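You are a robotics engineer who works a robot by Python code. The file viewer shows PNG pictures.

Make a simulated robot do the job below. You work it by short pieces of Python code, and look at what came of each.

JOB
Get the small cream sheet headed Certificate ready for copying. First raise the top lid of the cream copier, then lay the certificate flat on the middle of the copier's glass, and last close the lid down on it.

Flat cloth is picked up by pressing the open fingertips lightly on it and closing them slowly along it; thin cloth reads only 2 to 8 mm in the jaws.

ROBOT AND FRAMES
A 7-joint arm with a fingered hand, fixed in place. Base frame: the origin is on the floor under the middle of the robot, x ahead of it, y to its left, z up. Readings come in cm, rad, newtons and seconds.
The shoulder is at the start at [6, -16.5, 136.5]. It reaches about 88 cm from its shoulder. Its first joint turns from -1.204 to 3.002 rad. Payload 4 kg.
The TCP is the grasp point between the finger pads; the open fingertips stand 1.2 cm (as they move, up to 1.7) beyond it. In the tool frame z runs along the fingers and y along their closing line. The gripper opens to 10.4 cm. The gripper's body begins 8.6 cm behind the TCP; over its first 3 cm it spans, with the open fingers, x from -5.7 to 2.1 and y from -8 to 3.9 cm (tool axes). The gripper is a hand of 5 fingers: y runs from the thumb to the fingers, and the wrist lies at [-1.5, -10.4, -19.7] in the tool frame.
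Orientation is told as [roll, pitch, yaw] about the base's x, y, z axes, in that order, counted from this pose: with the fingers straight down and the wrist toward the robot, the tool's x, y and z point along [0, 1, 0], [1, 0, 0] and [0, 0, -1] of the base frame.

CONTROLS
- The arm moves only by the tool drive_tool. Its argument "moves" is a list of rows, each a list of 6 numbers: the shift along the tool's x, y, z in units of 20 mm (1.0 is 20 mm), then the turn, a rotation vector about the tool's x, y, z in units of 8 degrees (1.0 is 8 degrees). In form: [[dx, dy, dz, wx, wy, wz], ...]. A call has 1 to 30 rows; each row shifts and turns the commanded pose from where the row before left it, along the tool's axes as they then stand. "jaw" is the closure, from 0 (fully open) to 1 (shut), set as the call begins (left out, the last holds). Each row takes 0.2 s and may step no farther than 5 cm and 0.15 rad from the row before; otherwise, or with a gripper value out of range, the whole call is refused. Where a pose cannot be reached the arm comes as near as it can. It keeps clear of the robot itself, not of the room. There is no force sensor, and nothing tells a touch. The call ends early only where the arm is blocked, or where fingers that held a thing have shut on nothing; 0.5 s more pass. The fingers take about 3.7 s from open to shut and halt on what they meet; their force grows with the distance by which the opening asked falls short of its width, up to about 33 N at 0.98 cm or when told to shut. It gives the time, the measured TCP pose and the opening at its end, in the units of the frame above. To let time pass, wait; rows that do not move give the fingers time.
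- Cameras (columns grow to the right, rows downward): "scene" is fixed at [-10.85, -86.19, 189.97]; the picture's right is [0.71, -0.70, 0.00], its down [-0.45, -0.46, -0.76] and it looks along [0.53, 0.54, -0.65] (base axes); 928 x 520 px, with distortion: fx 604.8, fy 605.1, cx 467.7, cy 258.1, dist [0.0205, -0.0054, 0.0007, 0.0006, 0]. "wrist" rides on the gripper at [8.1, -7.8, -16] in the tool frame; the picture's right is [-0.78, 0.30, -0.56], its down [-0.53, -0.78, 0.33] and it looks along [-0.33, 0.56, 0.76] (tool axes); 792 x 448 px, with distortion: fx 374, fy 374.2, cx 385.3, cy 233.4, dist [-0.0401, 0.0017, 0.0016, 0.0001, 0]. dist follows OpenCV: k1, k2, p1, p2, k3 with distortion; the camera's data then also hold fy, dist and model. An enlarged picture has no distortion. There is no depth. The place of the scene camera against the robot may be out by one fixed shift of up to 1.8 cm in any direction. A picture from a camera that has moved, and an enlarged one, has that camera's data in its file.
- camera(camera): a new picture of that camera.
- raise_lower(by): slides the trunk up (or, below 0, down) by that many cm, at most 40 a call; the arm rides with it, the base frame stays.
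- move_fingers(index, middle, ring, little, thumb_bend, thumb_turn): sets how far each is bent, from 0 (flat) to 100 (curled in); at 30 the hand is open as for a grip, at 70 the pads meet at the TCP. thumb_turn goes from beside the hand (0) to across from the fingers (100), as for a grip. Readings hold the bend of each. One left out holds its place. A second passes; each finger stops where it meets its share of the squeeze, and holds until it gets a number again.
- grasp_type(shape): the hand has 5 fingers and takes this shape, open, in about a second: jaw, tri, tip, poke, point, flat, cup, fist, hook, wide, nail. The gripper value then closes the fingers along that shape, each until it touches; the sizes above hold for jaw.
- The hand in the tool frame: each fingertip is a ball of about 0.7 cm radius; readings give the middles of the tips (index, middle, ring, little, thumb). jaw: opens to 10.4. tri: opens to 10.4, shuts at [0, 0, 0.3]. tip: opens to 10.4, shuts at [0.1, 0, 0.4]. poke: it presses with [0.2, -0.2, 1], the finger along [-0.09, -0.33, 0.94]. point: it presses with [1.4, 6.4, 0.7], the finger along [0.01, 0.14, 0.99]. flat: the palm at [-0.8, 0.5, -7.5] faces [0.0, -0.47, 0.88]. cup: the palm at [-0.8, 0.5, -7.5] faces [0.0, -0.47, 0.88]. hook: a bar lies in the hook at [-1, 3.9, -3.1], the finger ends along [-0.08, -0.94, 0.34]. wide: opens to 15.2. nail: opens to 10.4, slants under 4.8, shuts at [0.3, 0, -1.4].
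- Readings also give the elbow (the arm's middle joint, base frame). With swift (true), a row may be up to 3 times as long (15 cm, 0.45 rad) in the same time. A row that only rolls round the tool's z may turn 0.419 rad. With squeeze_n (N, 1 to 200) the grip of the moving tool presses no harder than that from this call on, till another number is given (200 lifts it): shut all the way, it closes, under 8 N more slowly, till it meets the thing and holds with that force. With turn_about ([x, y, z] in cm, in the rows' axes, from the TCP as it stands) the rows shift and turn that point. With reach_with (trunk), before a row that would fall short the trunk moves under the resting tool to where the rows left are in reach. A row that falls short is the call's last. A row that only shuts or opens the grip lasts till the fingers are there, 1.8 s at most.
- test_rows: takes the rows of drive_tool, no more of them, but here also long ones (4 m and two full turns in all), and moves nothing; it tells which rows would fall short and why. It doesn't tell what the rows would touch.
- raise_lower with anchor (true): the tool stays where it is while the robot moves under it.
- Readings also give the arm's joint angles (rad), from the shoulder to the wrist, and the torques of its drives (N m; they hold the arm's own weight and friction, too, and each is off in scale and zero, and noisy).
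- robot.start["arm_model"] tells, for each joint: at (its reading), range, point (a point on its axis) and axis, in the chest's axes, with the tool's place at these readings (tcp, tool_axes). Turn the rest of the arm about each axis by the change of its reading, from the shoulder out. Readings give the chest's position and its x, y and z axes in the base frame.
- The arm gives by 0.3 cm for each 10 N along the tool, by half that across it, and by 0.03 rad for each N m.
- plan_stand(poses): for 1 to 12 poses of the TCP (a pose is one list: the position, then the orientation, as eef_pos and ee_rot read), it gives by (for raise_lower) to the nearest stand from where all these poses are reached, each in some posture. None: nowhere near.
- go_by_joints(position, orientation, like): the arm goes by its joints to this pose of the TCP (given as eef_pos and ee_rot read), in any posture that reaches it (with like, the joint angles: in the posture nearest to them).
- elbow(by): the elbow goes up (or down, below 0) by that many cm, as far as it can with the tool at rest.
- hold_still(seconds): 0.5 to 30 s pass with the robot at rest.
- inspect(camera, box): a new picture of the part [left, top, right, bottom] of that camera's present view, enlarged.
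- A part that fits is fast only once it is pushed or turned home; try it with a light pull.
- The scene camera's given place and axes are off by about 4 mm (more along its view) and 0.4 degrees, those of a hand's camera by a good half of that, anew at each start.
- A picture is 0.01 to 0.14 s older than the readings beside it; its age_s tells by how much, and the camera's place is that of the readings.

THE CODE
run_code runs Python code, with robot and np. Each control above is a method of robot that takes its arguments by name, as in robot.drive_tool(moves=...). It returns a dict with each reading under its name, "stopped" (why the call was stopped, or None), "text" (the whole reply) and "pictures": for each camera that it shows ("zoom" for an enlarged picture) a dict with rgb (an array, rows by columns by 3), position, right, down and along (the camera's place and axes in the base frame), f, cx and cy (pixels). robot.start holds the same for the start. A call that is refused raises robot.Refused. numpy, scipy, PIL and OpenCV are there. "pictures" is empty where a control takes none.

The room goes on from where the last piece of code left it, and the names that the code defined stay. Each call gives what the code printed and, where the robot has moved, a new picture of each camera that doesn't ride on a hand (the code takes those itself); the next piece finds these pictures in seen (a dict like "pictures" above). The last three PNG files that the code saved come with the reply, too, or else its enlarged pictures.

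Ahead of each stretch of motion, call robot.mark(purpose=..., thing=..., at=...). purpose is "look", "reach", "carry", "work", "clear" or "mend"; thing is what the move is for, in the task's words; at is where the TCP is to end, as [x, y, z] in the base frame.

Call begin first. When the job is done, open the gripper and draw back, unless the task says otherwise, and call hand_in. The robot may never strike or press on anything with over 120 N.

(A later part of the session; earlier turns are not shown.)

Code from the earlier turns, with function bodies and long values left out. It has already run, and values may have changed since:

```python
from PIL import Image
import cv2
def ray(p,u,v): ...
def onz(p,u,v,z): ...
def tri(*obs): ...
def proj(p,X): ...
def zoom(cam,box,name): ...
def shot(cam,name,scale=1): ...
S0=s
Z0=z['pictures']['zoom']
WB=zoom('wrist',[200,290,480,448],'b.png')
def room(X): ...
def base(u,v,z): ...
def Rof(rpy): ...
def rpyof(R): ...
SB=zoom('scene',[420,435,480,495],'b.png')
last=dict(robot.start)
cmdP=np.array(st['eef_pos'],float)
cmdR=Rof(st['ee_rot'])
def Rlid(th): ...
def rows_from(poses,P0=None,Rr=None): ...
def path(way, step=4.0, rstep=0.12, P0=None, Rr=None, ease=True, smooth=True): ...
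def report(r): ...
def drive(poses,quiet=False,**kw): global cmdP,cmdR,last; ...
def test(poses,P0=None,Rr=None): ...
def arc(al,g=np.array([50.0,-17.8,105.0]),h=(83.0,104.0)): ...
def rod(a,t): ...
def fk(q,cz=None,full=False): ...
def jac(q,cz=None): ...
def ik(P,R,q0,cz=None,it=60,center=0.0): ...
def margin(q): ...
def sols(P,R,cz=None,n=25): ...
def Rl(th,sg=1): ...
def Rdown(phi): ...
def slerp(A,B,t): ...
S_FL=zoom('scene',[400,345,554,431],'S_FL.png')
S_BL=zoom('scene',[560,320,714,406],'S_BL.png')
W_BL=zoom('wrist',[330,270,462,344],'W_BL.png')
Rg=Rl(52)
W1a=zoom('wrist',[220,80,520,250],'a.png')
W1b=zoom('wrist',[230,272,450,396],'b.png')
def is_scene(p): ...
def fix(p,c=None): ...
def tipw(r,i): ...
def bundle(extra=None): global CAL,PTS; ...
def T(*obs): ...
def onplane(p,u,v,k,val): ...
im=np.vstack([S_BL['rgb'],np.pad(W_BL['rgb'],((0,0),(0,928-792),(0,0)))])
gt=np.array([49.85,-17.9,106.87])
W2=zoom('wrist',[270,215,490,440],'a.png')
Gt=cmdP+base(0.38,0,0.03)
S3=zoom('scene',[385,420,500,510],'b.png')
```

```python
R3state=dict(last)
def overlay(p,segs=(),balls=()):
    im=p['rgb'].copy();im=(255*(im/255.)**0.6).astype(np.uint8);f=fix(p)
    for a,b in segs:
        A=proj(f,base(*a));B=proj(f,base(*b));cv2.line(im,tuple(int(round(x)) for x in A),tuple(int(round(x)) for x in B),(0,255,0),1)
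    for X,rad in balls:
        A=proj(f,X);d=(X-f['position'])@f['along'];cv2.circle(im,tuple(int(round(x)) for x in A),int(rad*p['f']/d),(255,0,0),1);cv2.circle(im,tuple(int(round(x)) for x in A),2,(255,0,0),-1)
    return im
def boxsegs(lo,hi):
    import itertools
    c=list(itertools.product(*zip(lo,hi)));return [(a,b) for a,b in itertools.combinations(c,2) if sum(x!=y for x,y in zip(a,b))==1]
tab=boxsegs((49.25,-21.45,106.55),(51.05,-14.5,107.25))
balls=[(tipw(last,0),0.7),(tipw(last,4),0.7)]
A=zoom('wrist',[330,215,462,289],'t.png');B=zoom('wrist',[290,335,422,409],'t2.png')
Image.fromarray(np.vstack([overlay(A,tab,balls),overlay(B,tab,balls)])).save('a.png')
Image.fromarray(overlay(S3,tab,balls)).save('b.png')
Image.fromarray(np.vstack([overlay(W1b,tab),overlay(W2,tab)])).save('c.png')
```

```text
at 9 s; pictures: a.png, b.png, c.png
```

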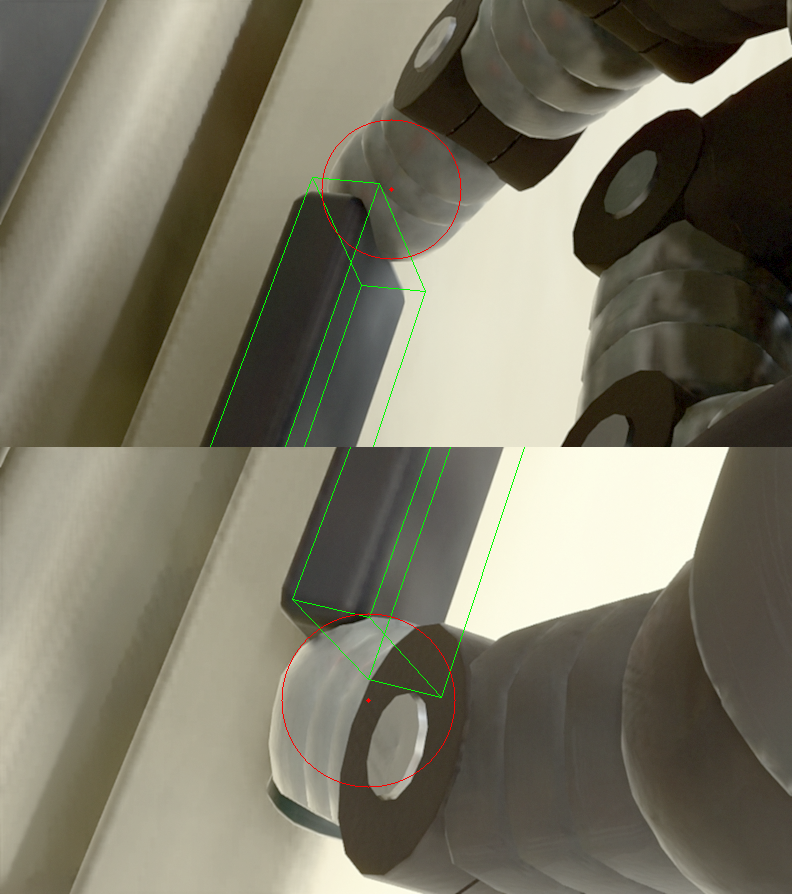

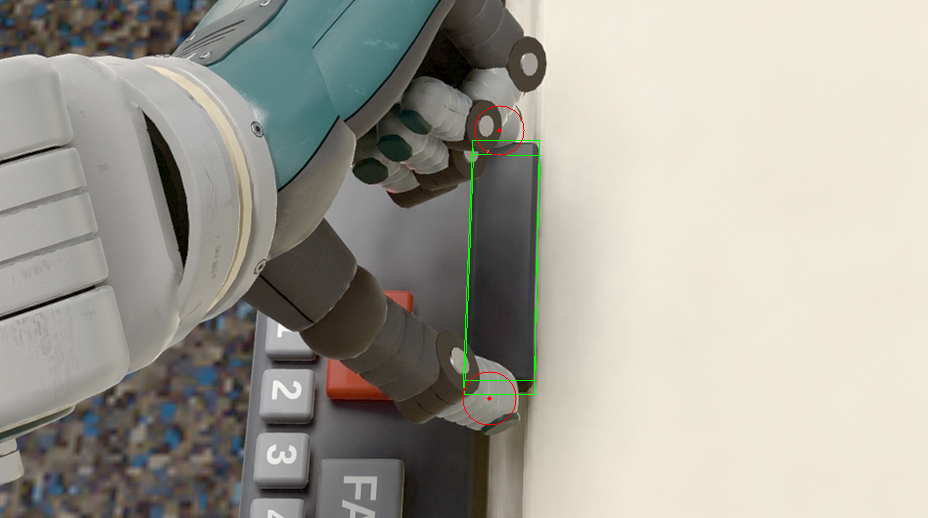

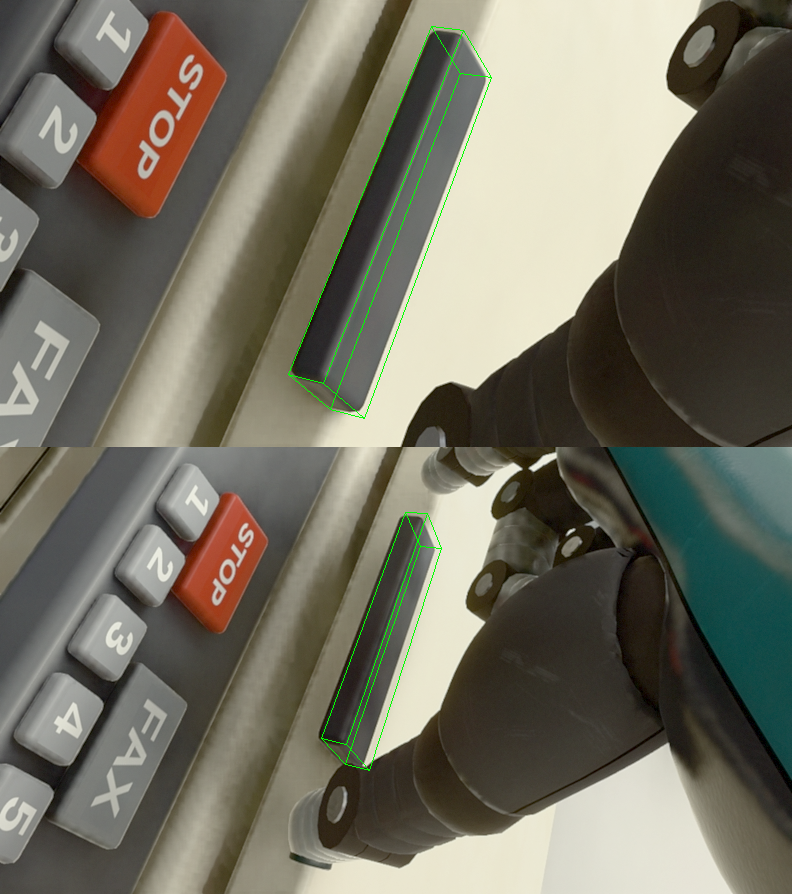

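```python
tipoff=np.array([0.05,0,0.38])
g0=room(cmdP+cmdR@tipoff);print(g0)
H=(82.6,105.3)
def lidpose(al,th=52,g=None,h=None):
    Rr=Rl(th);return (arc(al,g0 if g is None else g,H if h is None else h)-Rr@tipoff,Rr)
robot.mark(purpose='work',thing="raise the copier's top lid",at=[float(x) for x in lidpose(90)[0]])
r=drive([lidpose(a) for a in (0.8,2.5,5,8,12,16,20,23,25)])
W4=zoom('wrist',[270,215,490,440],'a.png')
W4f=shot('wrist','c.png',2)
S4=zoom('scene',[400,290,720,520],'b.png')
```

```text
[ 49.96 -17.9  107.16]
clock: 10.4
eef_pos: [23.2, -47.84, 110.41]
ee_rot: [-0.663, 0.0, 0.798]
finger_gap: 2.75
shape: tip
bend: [60.0, 96.0, 98.0, 99.0, 59.0, 100.0]
fingertips: [[0.0, 2.02, 0.46], [-0.93, -0.39, -5.16], [-2.49, -0.69, -6.03], [-3.6, -0.81, -6.59], [0.09, -2.19, 0.25]]
joint angles: [-0.496, 0.279, 1.342, 2.25, 1.391, -1.599, -1.576]
joint torques: [-2.51, 8.36, 3.69, 4.02, 0.68, 0.61, -0.04]
elbow: [-8.96, -27.25, 107.97]
joints allow a turn about the tool's z of: [1.222, -2.793]
trunk travel left (down, up): [-86.0, 5.0]
chest position: [-0.13, -0.52, 136.56]
chest axes: [[1.0, 0.0, 0.0004], [0.0, 1.0, 0.0032], [-0.0004, -0.0032, 1.0]]
stopped in row 4: the held thing left the tool; the commanded pose is now the measured one
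t 10.4 stopped stopped in row 4: the held thing left the tool; the commanded pose is now the measured one | tcp room [ 50.07 -17.88 110.41] err(room) [ -3.54   0.02 -10.7 ] rot err [-0.  0. -0.] gap 2.75 tip
 bend [60.0, 96.0, 98.0, 99.0, 59.0, 100.0] tips [[0.0, 2.02, 0.46], [-0.93, -0.39, -5.16], [-2.49, -0.69, -6.03], [-3.6, -0.81, -6.59], [0.09, -2.19, 0.25]]
 tips room [array([ 50.35, -15.86, 110.05]), array([ 47.63, -18.28, 115.05]), array([ 48.32, -18.58, 116.7 ]), array([ 48.85, -18.7 , 117.82]), array([ 50.16, -20.07, 110.16])]
 q [-0.496, 0.279, 1.342, 2.25, 1.391, -1.599, -1.576] tau [-2.51, 8.36, 3.69, 4.02, 0.68, 0.61, -0.04] elbow room [ 12.7  -25.72 107.97] chest z 136.56
at 11 s; pictures: scene, a.png, c.png, b.png
```

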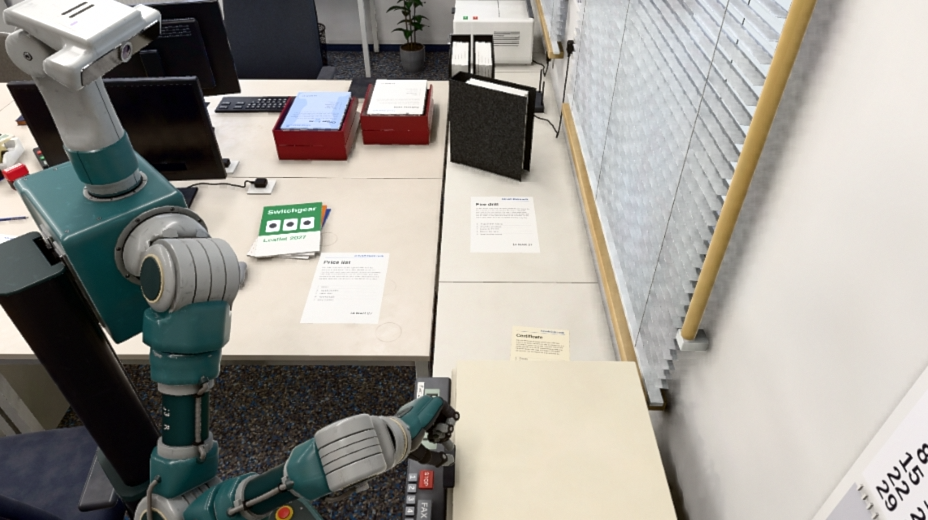

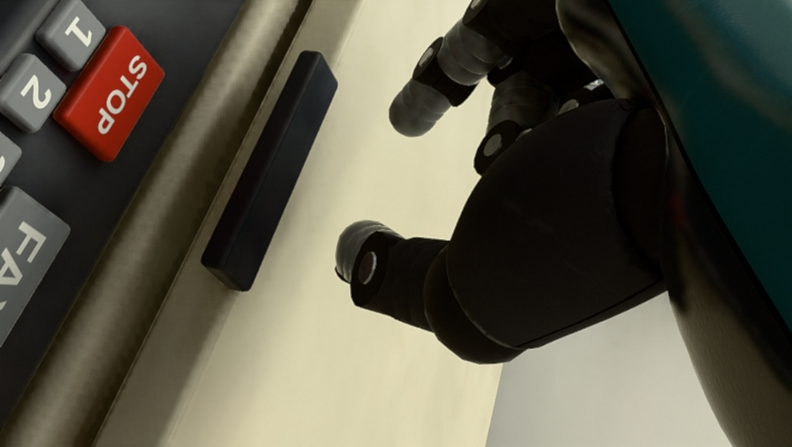

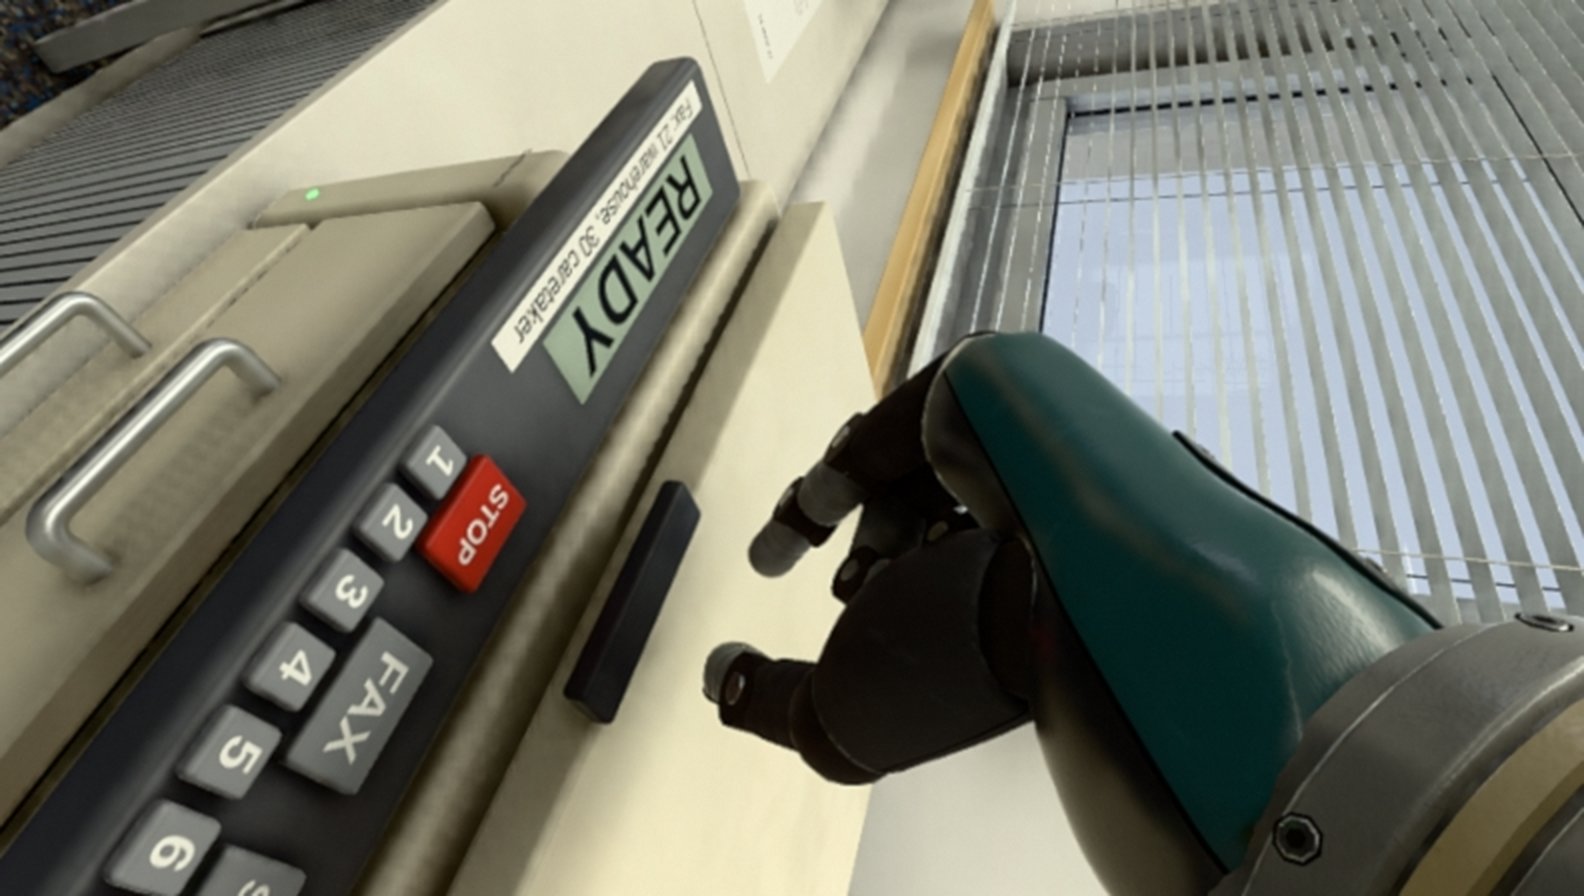

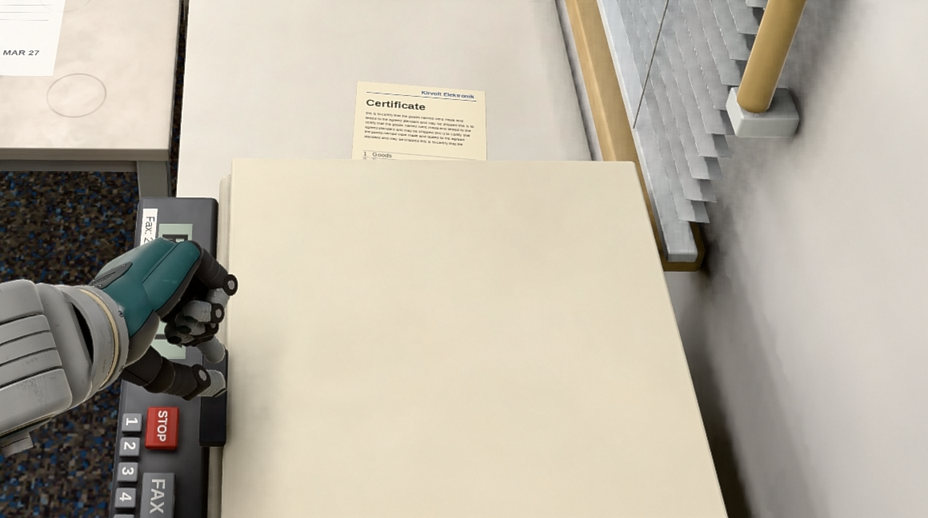

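```python
def resync():
    global cmdP,cmdR
    cmdP=np.array(last['eef_pos'],float);cmdR=Rof(last['ee_rot'])
resync()
Gt=base(50.0,-17.85,106.45)-Rg@tipoff
robot.mark(purpose='mend',thing="handle of the copier's top lid",at=[float(x) for x in Gt])
up=Gt+base(-0.3,0,2.6)
P0=cmdP.copy()
pp=[(P0+(up-P0)*k/9,Rg) for k in range(1,10)]+[(up+(Gt-up)*k,Rg) for k in (0.15,0.4,0.7,0.9,1)]
r=drive(pp,jaw=0.15)
tab=boxsegs((49.25,-21.45,106.45),(51.05,-14.5,107.15))
def tabcheck():
    balls=[(tipw(last,0),0.7),(tipw(last,4),0.7)]
    A=zoom('wrist',[330,205,462,279],'t.png');B=zoom('wrist',[290,345,422,419],'t2.png');C=zoom('scene',[385,420,500,510],'t3.png')
    Image.fromarray(np.vstack([overlay(A,tab,balls),overlay(B,tab,balls)])).save('a.png')
    Image.fromarray(overlay(C,tab,balls)).save('b.png')
tabcheck()
```

```text
t 14.2 stopped None | tcp room [ 49.82 -17.73 106.8 ] err(room) [0.01 0.12 0.02] rot err [-0.  0. -0.] gap 9.04 tip
 bend [36.0, 93.0, 95.0, 96.0, 35.0, 98.0] tips [[-0.03, 4.99, 0.38], [-0.9, -0.47, -4.67], [-2.59, -0.68, -5.51], [-3.61, -0.79, -6.18], [0.01, -5.19, 0.28]]
 tips room [array([ 50.07, -12.74, 106.52]), array([ 47.66, -18.2 , 111.04]), array([ 48.48, -18.41, 112.74]), array([ 48.87, -18.52, 113.89]), array([ 49.99, -22.92, 106.57])]
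 q [-0.496, 0.204, 1.29, 2.211, 1.346, -1.546, -1.677] tau [-1.72, 8.04, 3.46, 4.92, 0.57, 0.81, -0.11] elbow room [ 10.9  -24.61 107.24] chest z 136.56
at 14 s; pictures: scene, t3.png, a.png, b.png
```

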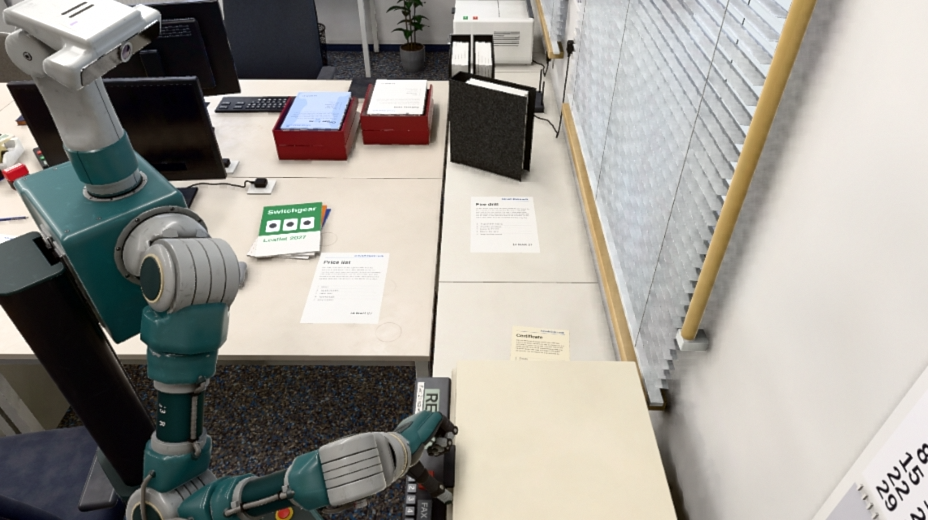

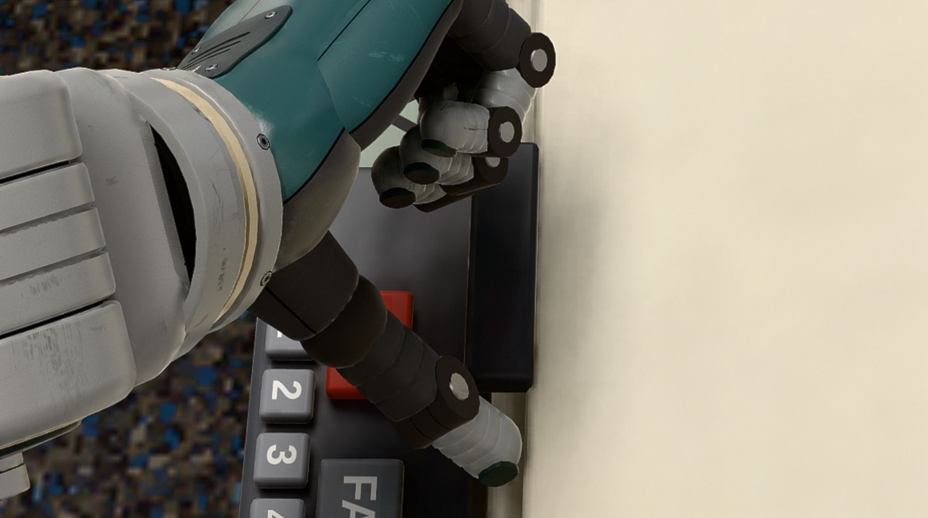

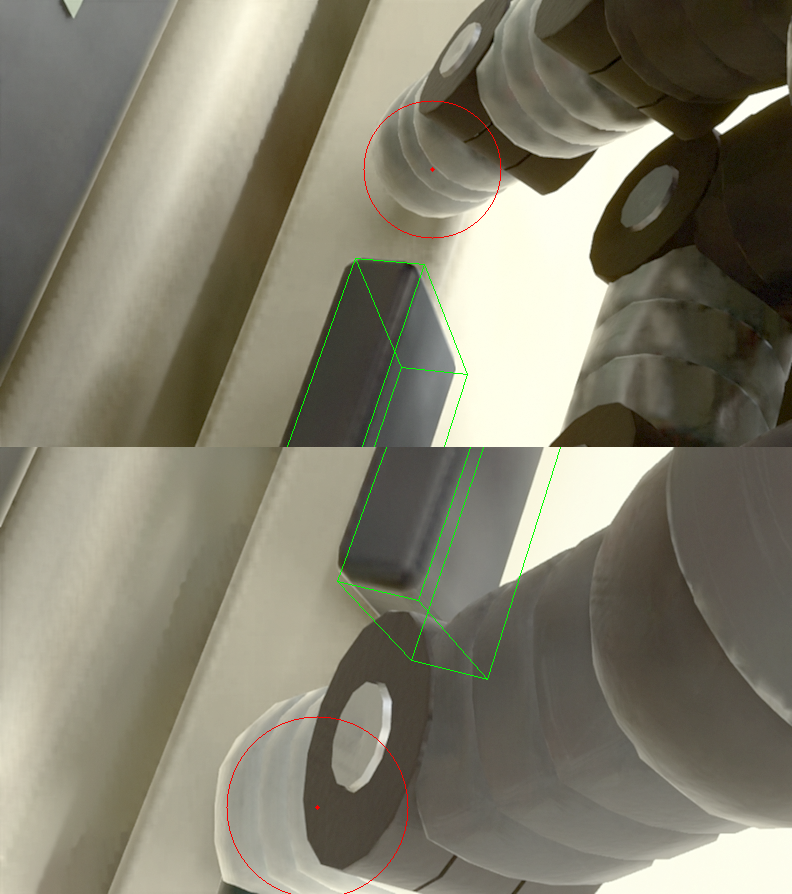

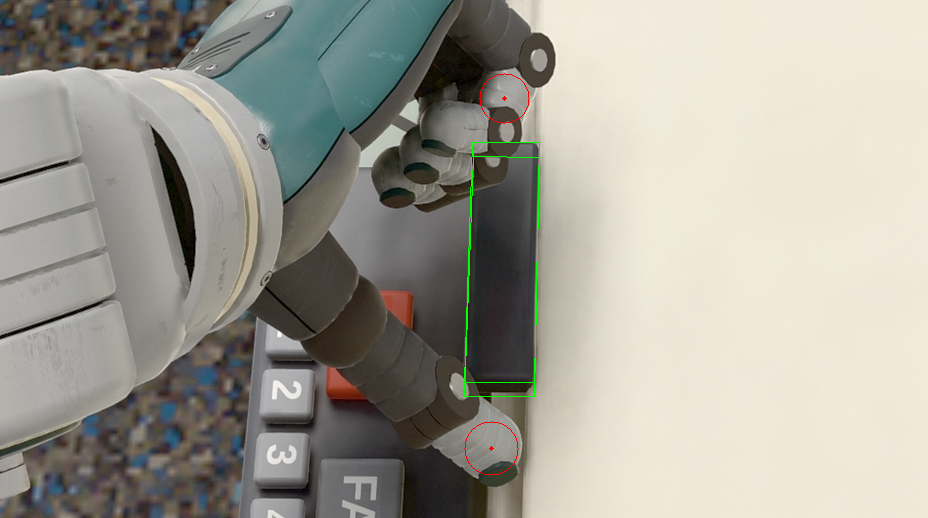

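```python
Gt=cmdP+base(0,0,-0.15)
r=drive([(Gt,Rg)]*7,jaw=1.0,squeeze_n=26)
tabcheck()
```

```text
t 16.1 stopped None | tcp room [ 49.71 -17.75 106.71] err(room) [-0.09  0.1   0.08] rot err [ 0.  0. -0.] gap 6.4 tip
 bend [47.0, 97.0, 98.0, 99.0, 43.0, 100.0] tips [[-0.05, 3.62, 0.44], [-0.85, -0.31, -5.33], [-2.48, -0.69, -5.97], [-3.56, -0.72, -6.6], [0.01, -4.16, 0.32]]
 tips room [array([ 50.02, -14.13, 106.39]), array([ 47.11, -18.05, 111.44]), array([ 48.  , -18.43, 112.95]), array([ 48.47, -18.45, 114.11]), array([ 49.91, -21.91, 106.46])]
 q [-0.497, 0.199, 1.288, 2.211, 1.344, -1.545, -1.682] tau [-2.17, 8.2, 3.75, 4.97, 0.83, 1.06, -0.15] elbow room [ 10.99 -24.53 107.18] chest z 136.55
at 16 s; pictures: scene, t3.png, a.png, b.png
```

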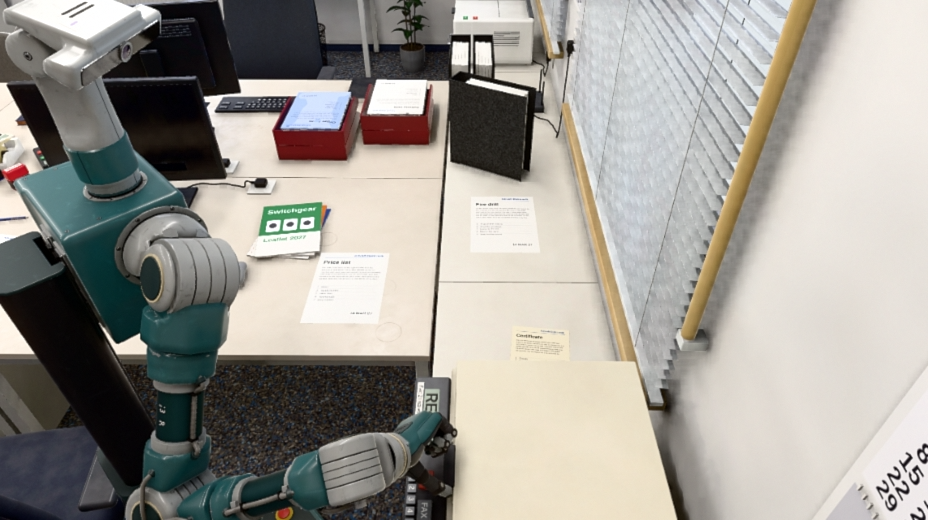

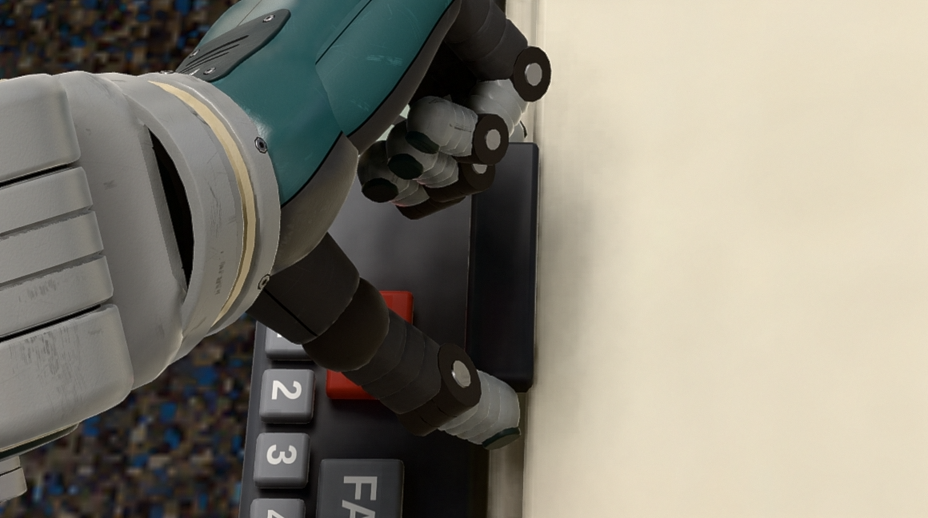

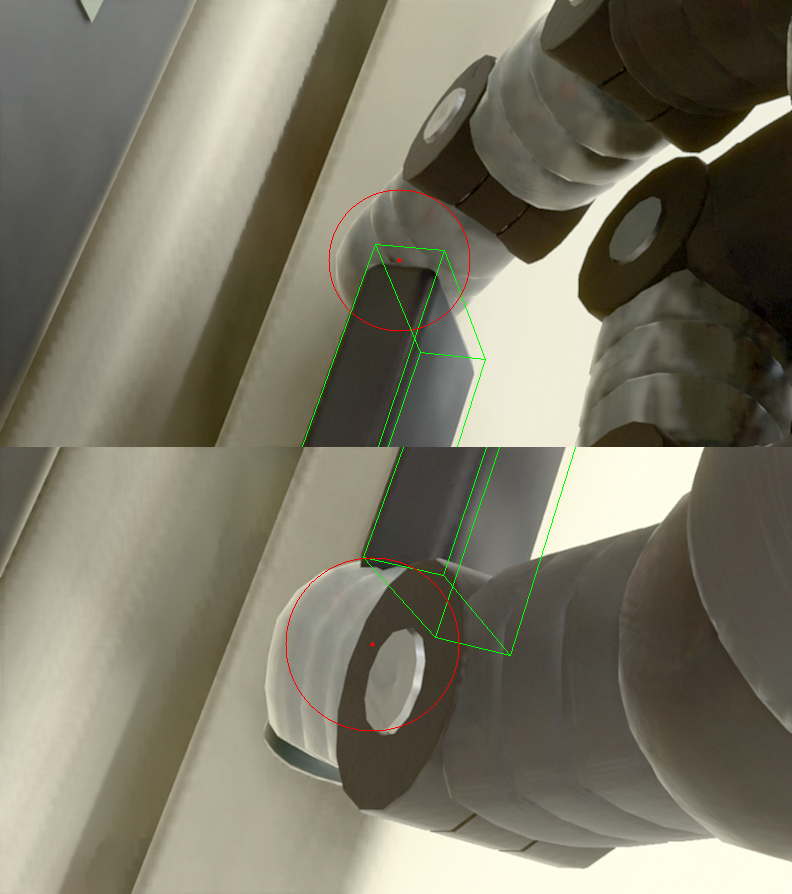

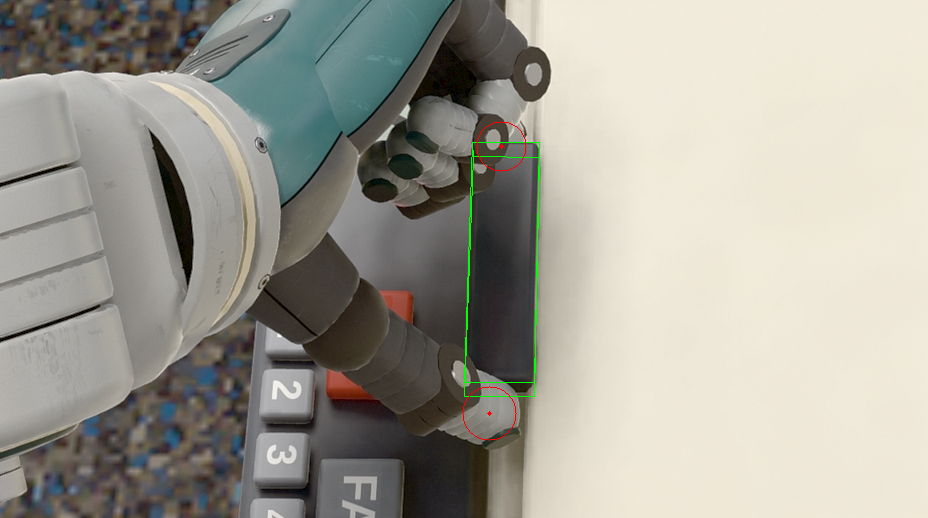

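```python
R5state=dict(last)
tipoff=np.array([0.0,0,0.15])
g0=room(cmdP+cmdR@tipoff);print(g0)
robot.mark(purpose='work',thing="raise the copier's top lid",at=[float(x) for x in lidpose(90)[0]])
r=drive([lidpose(a) for a in (0.5,1.3,2.5,4,5.5,7,8)])
if r['stopped']: resync()
def gripcheck():
    balls=[(tipw(last,0),0.7),(tipw(last,4),0.7)]
    A=zoom('wrist',[330,205,462,279],'t.png');B=zoom('wrist',[290,335,422,409],'t2.png')
    Image.fromarray(np.vstack([overlay(A,(),balls),overlay(B,(),balls)])).save('a.png');return A,B
gripcheck()
S4=zoom('scene',[400,290,720,520],'b.png')
W4=zoom('wrist',[200,180,560,440],'c.png')
```

```text
[ 49.9  -17.85 106.51]
t 18.0 stopped None | tcp room [ 50.12 -17.75 111.05] err(room) [-0.17  0.1  -0.12] rot err [-0.    0.01 -0.01] gap 6.24 tip
 bend [47.0, 100.0, 100.0, 100.0, 45.0, 100.0] tips [[0.04, 3.63, 0.4], [-0.85, -0.14, -5.88], [-2.53, -0.39, -6.62], [-3.71, -0.58, -7.07], [0.2, -4.17, 0.28]]
 tips room [array([ 50.31, -14.12, 110.71]), array([ 47.2 , -17.91, 116.23]), array([ 48.08, -18.15, 117.84]), array([ 48.74, -18.34, 118.91]), array([ 50.16, -21.92, 110.71])]
 q [-0.496, 0.3, 1.347, 2.251, 1.4, -1.609, -1.553] tau [-0.09, 11.6, 5.42, 5.11, 0.66, 2.66, -0.33] elbow room [ 13.43 -26.29 108.2 ] chest z 136.54
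at 18 s; pictures: scene, a.png, b.png, c.png
```

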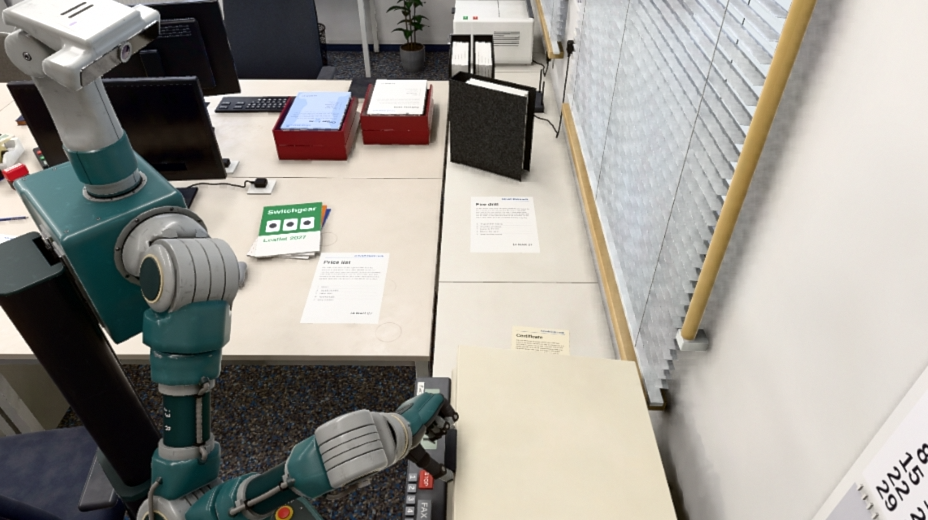

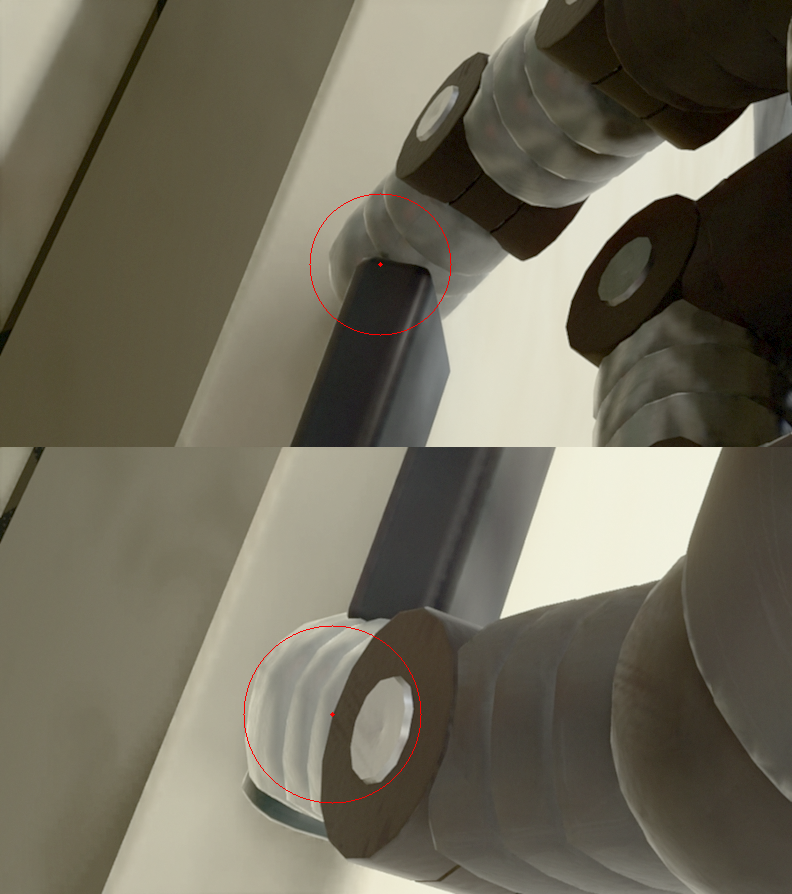

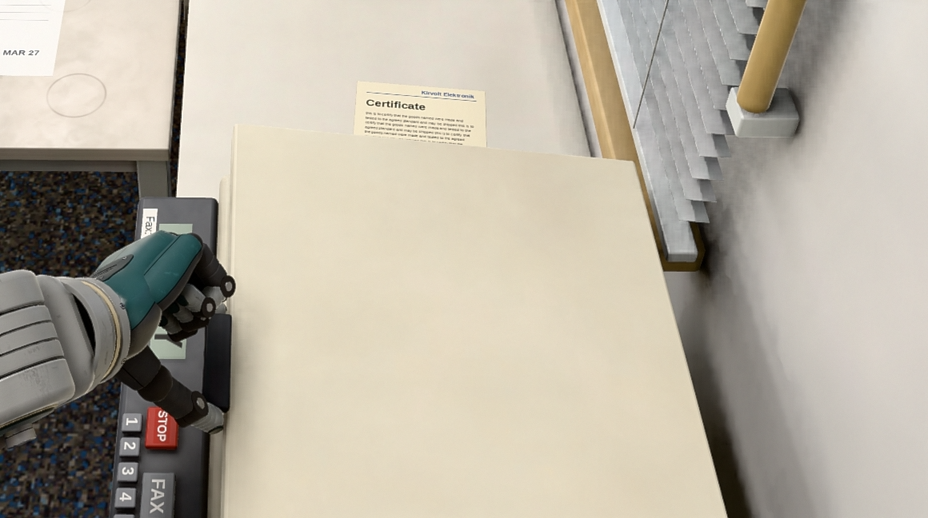

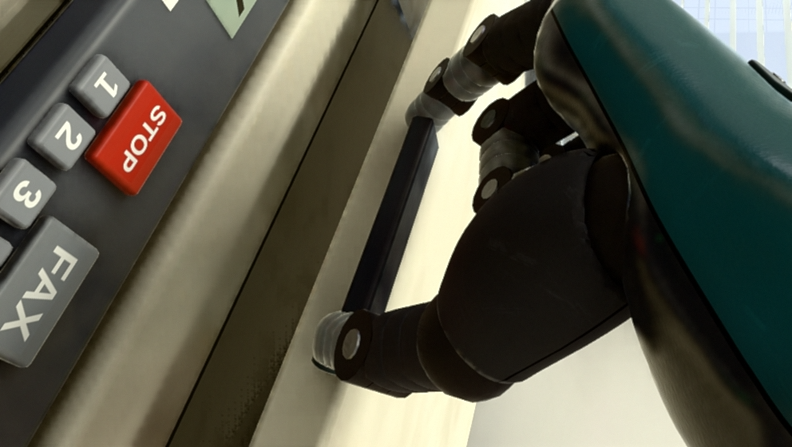

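```python
def force(r,tau0):
    p,_,J,_=jac(np.array(r['joint angles']),r['chest position'][2]);A=J[:3].T/100
    wt=1/np.array([.5,.5,.3,.3,.1,.1,.06])
    F=np.linalg.lstsq(A*wt[:,None],(np.array(r['joint torques'])-tau0)*wt,rcond=None)[0];return room(F)
print(force(last,np.array([-2.51, 8.36, 3.69, 4.02, 0.68, 0.61, -0.04])))
B1=zoom('scene',[560,320,714,406],'t.png');F1=zoom('scene',[400,320,554,406],'t.png')
def crop(p,x,y,rx=40,ry=30,k=10):
    return np.array(Image.fromarray(p['rgb']).crop((x-rx,y-ry,x+rx,y+ry)).resize((2*rx*k,2*ry*k),Image.BICUBIC))
Image.fromarray(np.hstack([crop(S_BL,450,255),crop(B1,450,255)])).save('a.png')
Image.fromarray(F1['rgb']).save('b.png')
```

```text
[ 6.63 -0.45  6.75]
at 18 s; pictures: t.png, a.png, b.png
```

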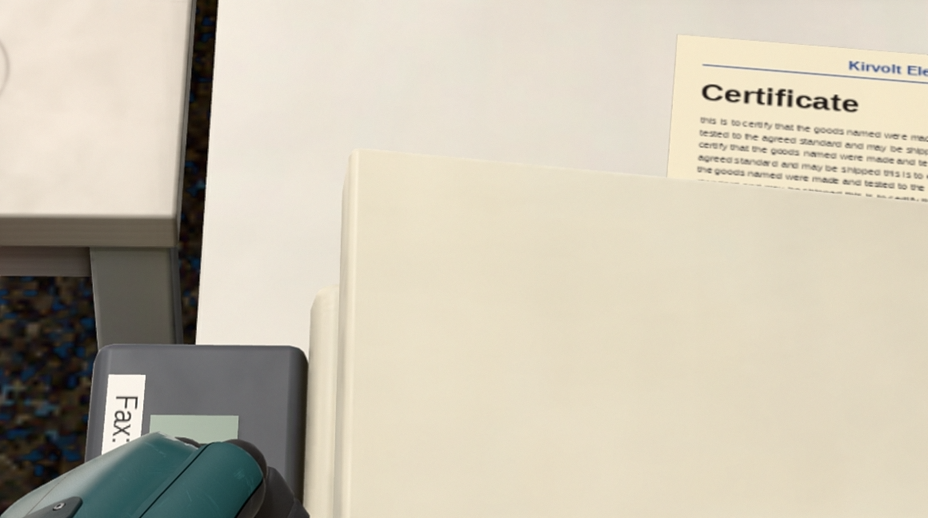

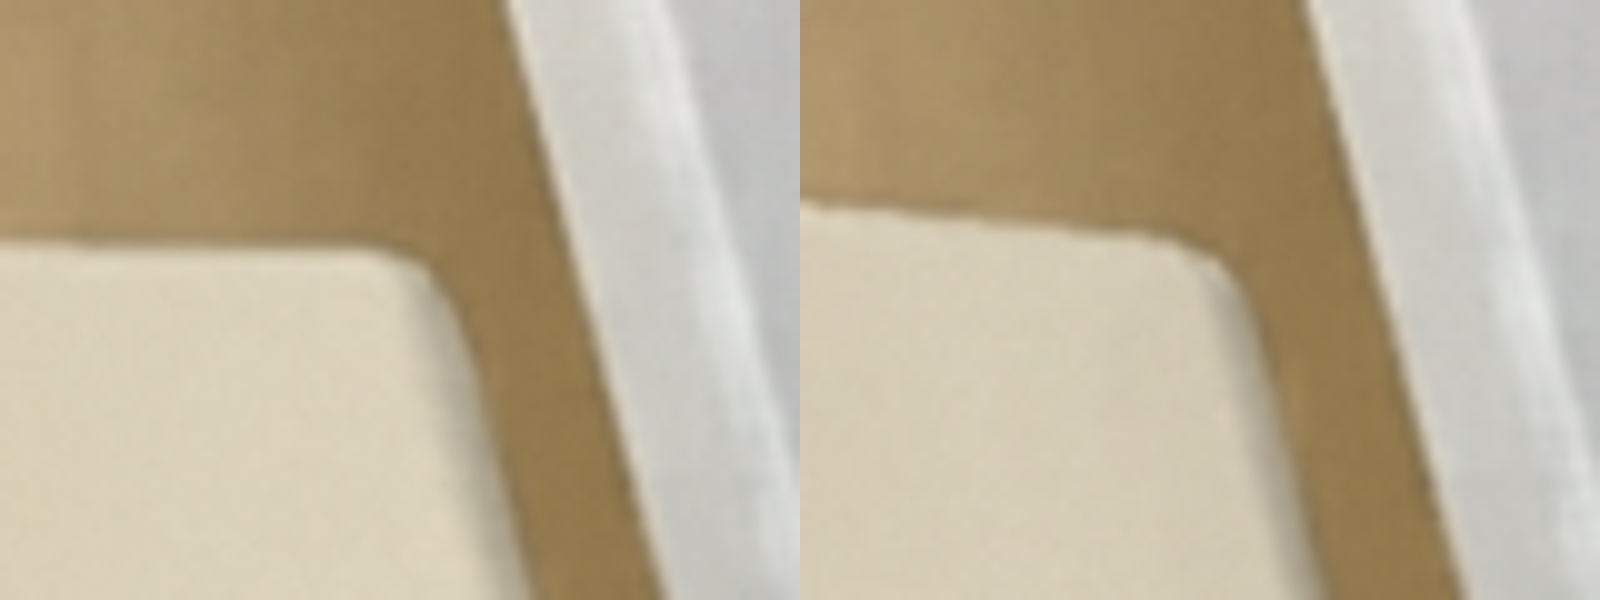

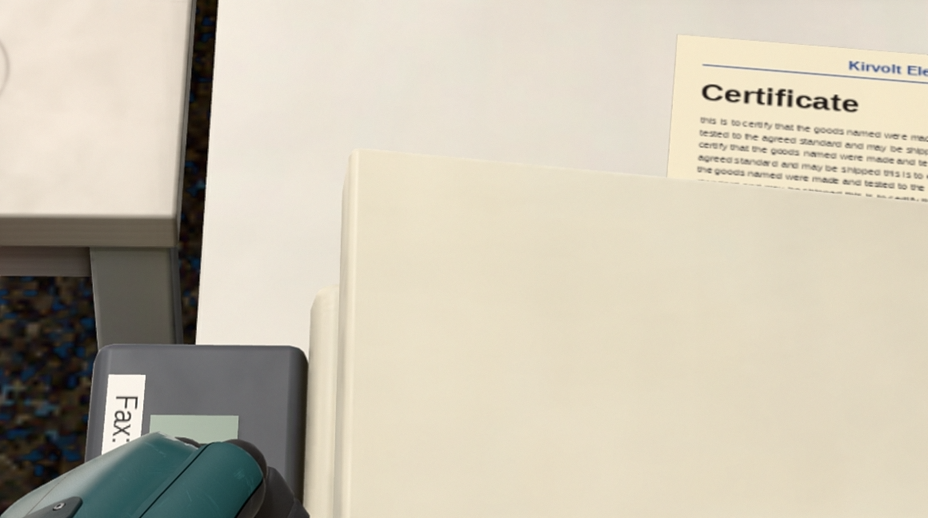

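```python
print(onplane(S_BL,454.5,249.5,2,106.75),onplane(S_BL,520,512,2,106.75))
H=(82.85,106.85)
g0=np.array([49.85,-17.85,106.51])
r=drive([lidpose(a) for a in (9.5,12,16,20,25,30,35,39,42,44)])
if r['stopped']: resync()
gripcheck()
S4=zoom('scene',[400,200,760,520],'b.png')
W4=shot('wrist','c.png',2)
```

```text
[ 82.88   2.72 106.75] [ 82.73  -6.65 106.75]
t 20.5 stopped None | tcp room [ 58.79 -17.89 129.63] err(room) [ 0.01 -0.04 -0.02] rot err [-0.  0. -0.] gap 6.18 tip
 bend [47.0, 100.0, 100.0, 100.0, 46.0, 100.0] tips [[0.03, 3.69, 0.36], [-0.85, -0.14, -5.88], [-2.53, -0.39, -6.62], [-3.71, -0.58, -7.07], [0.08, -4.12, 0.34]]
 tips room [array([ 58.97, -14.2 , 129.33]), array([ 55.86, -18.04, 134.8 ]), array([ 56.74, -18.28, 136.41]), array([ 57.4 , -18.47, 137.49]), array([ 58.95, -22.01, 129.31])]
 q [-0.461, 0.941, 1.48, 2.012, 1.576, -1.726, -1.161] tau [3.39, 16.54, 6.86, 1.77, 0.13, 2.16, -0.31] elbow room [ 30.29 -33.77 120.  ] chest z 136.6
at 21 s; pictures: scene, a.png, b.png, c.png
```

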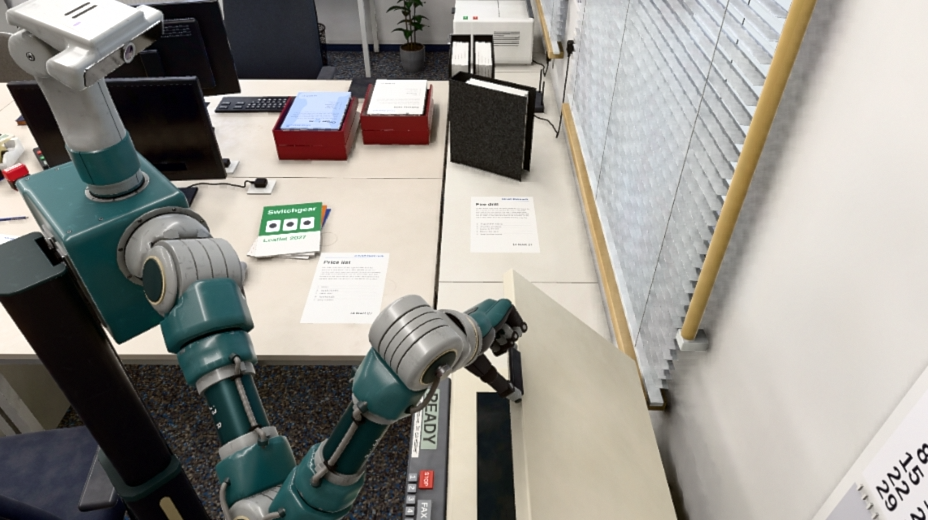

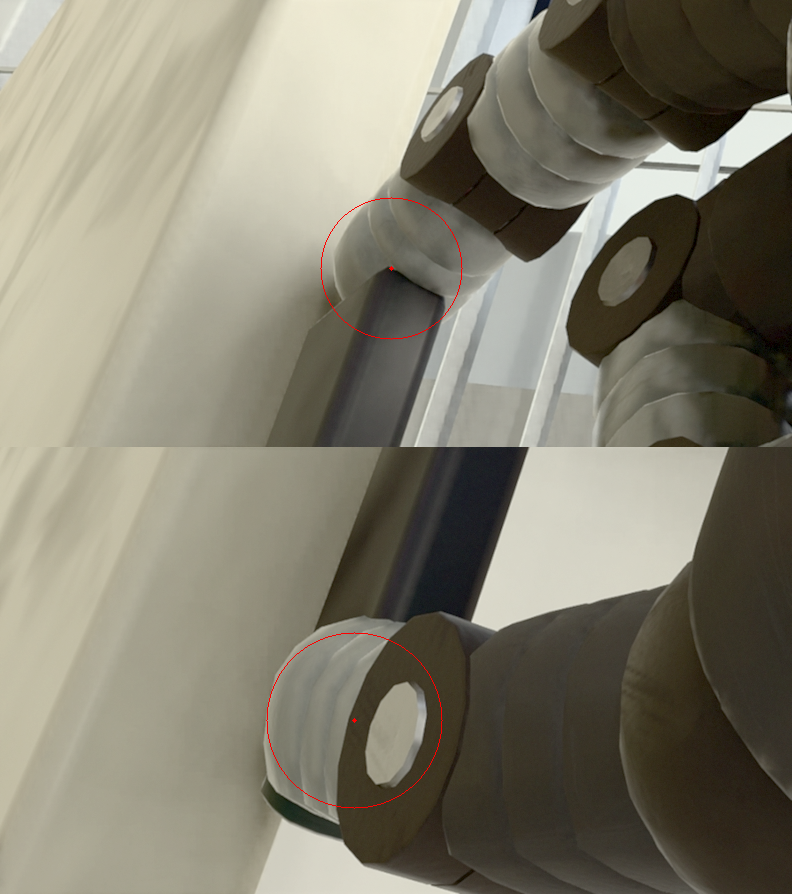

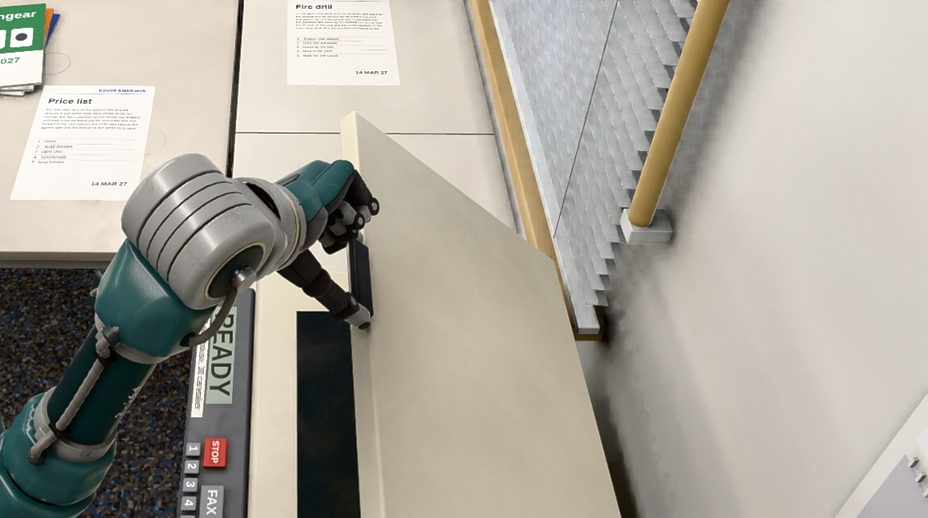

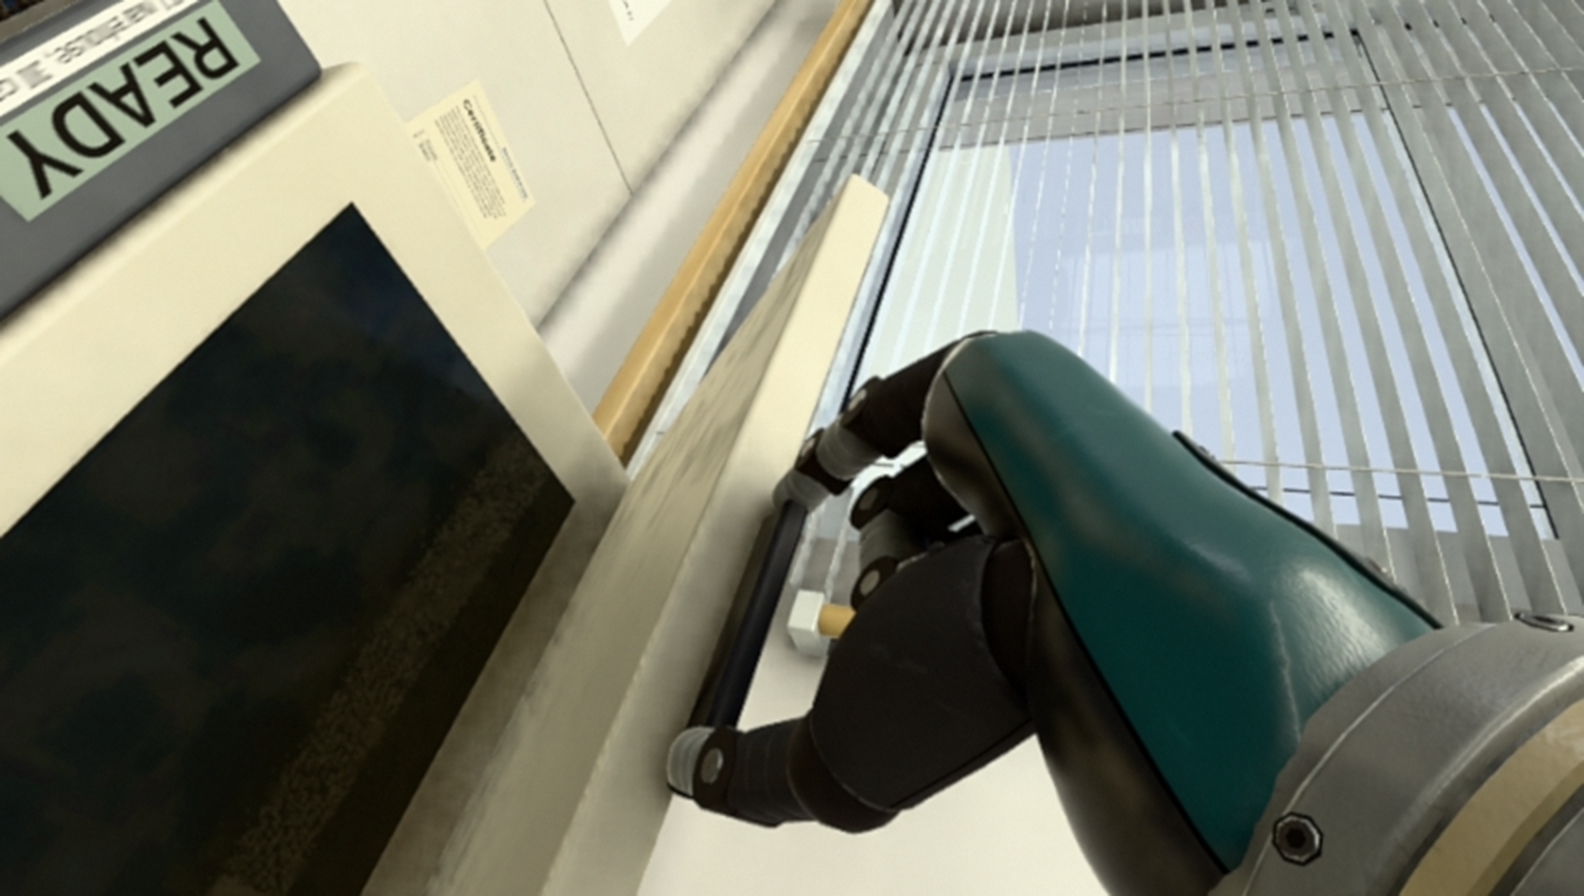

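```python
R6state=dict(last);W6=W4;S6=S4
def lidang(c): return np.degrees(np.arctan2(c[2]-H[1],H[0]-c[0])),np.hypot(c[2]-H[1],H[0]-c[0])
def inlid(X,al):
    return room(arc(-al,room(X),H))
c=onplane(S4,355,111,1,2.8);al,rad=lidang(c);al+=0.18;print(c,al,rad,T((S4,355,111),(W4,444,99)))
print([inlid(tipw(last,i),al) for i in (0,4)])
print('rod foot',T((S_BL,769,102),(W4,411,310)))
print('glass FL',T((S4,297,311),(W4,176,100.8)))
print('glass BL',onplane(W4,287.2,250.3,2,104.5))
print('rod top',[onplane(S0,803,0,1,vv) for vv in (-10,-5,0)])
print('cert',onplane(W4,239,39.3,2,74.45),onplane(W4,267.5,101.3,2,74.45))
W6z=zoom('wrist',[130,20,330,270],'a.png')
```

```text
[ 59.84   2.8  128.67] 43.65703151946923 31.70508304185695 (array([ 59.85,   2.92, 128.56]), [0.0, 0.0])
[array([ 50.06, -14.2 , 106.63]), array([ 50.05, -22.01, 106.6 ])]
rod foot (array([ 86.81,  -4.47, 121.14]), [0.03, 0.03])
glass FL (array([ 54.54,  -1.83, 103.79]), [0.06, 0.06])
glass BL [ 77.79  -2.66 104.5 ]
rod top [array([ 83.55, -10.  , 172.7 ]), array([ 86.2 ,  -5.  , 171.15]), array([ 88.84,   0.  , 169.59])]
cert [64.85 41.77 74.45] [79.15 40.08 74.45]
at 21 s; pictures: a.png
```

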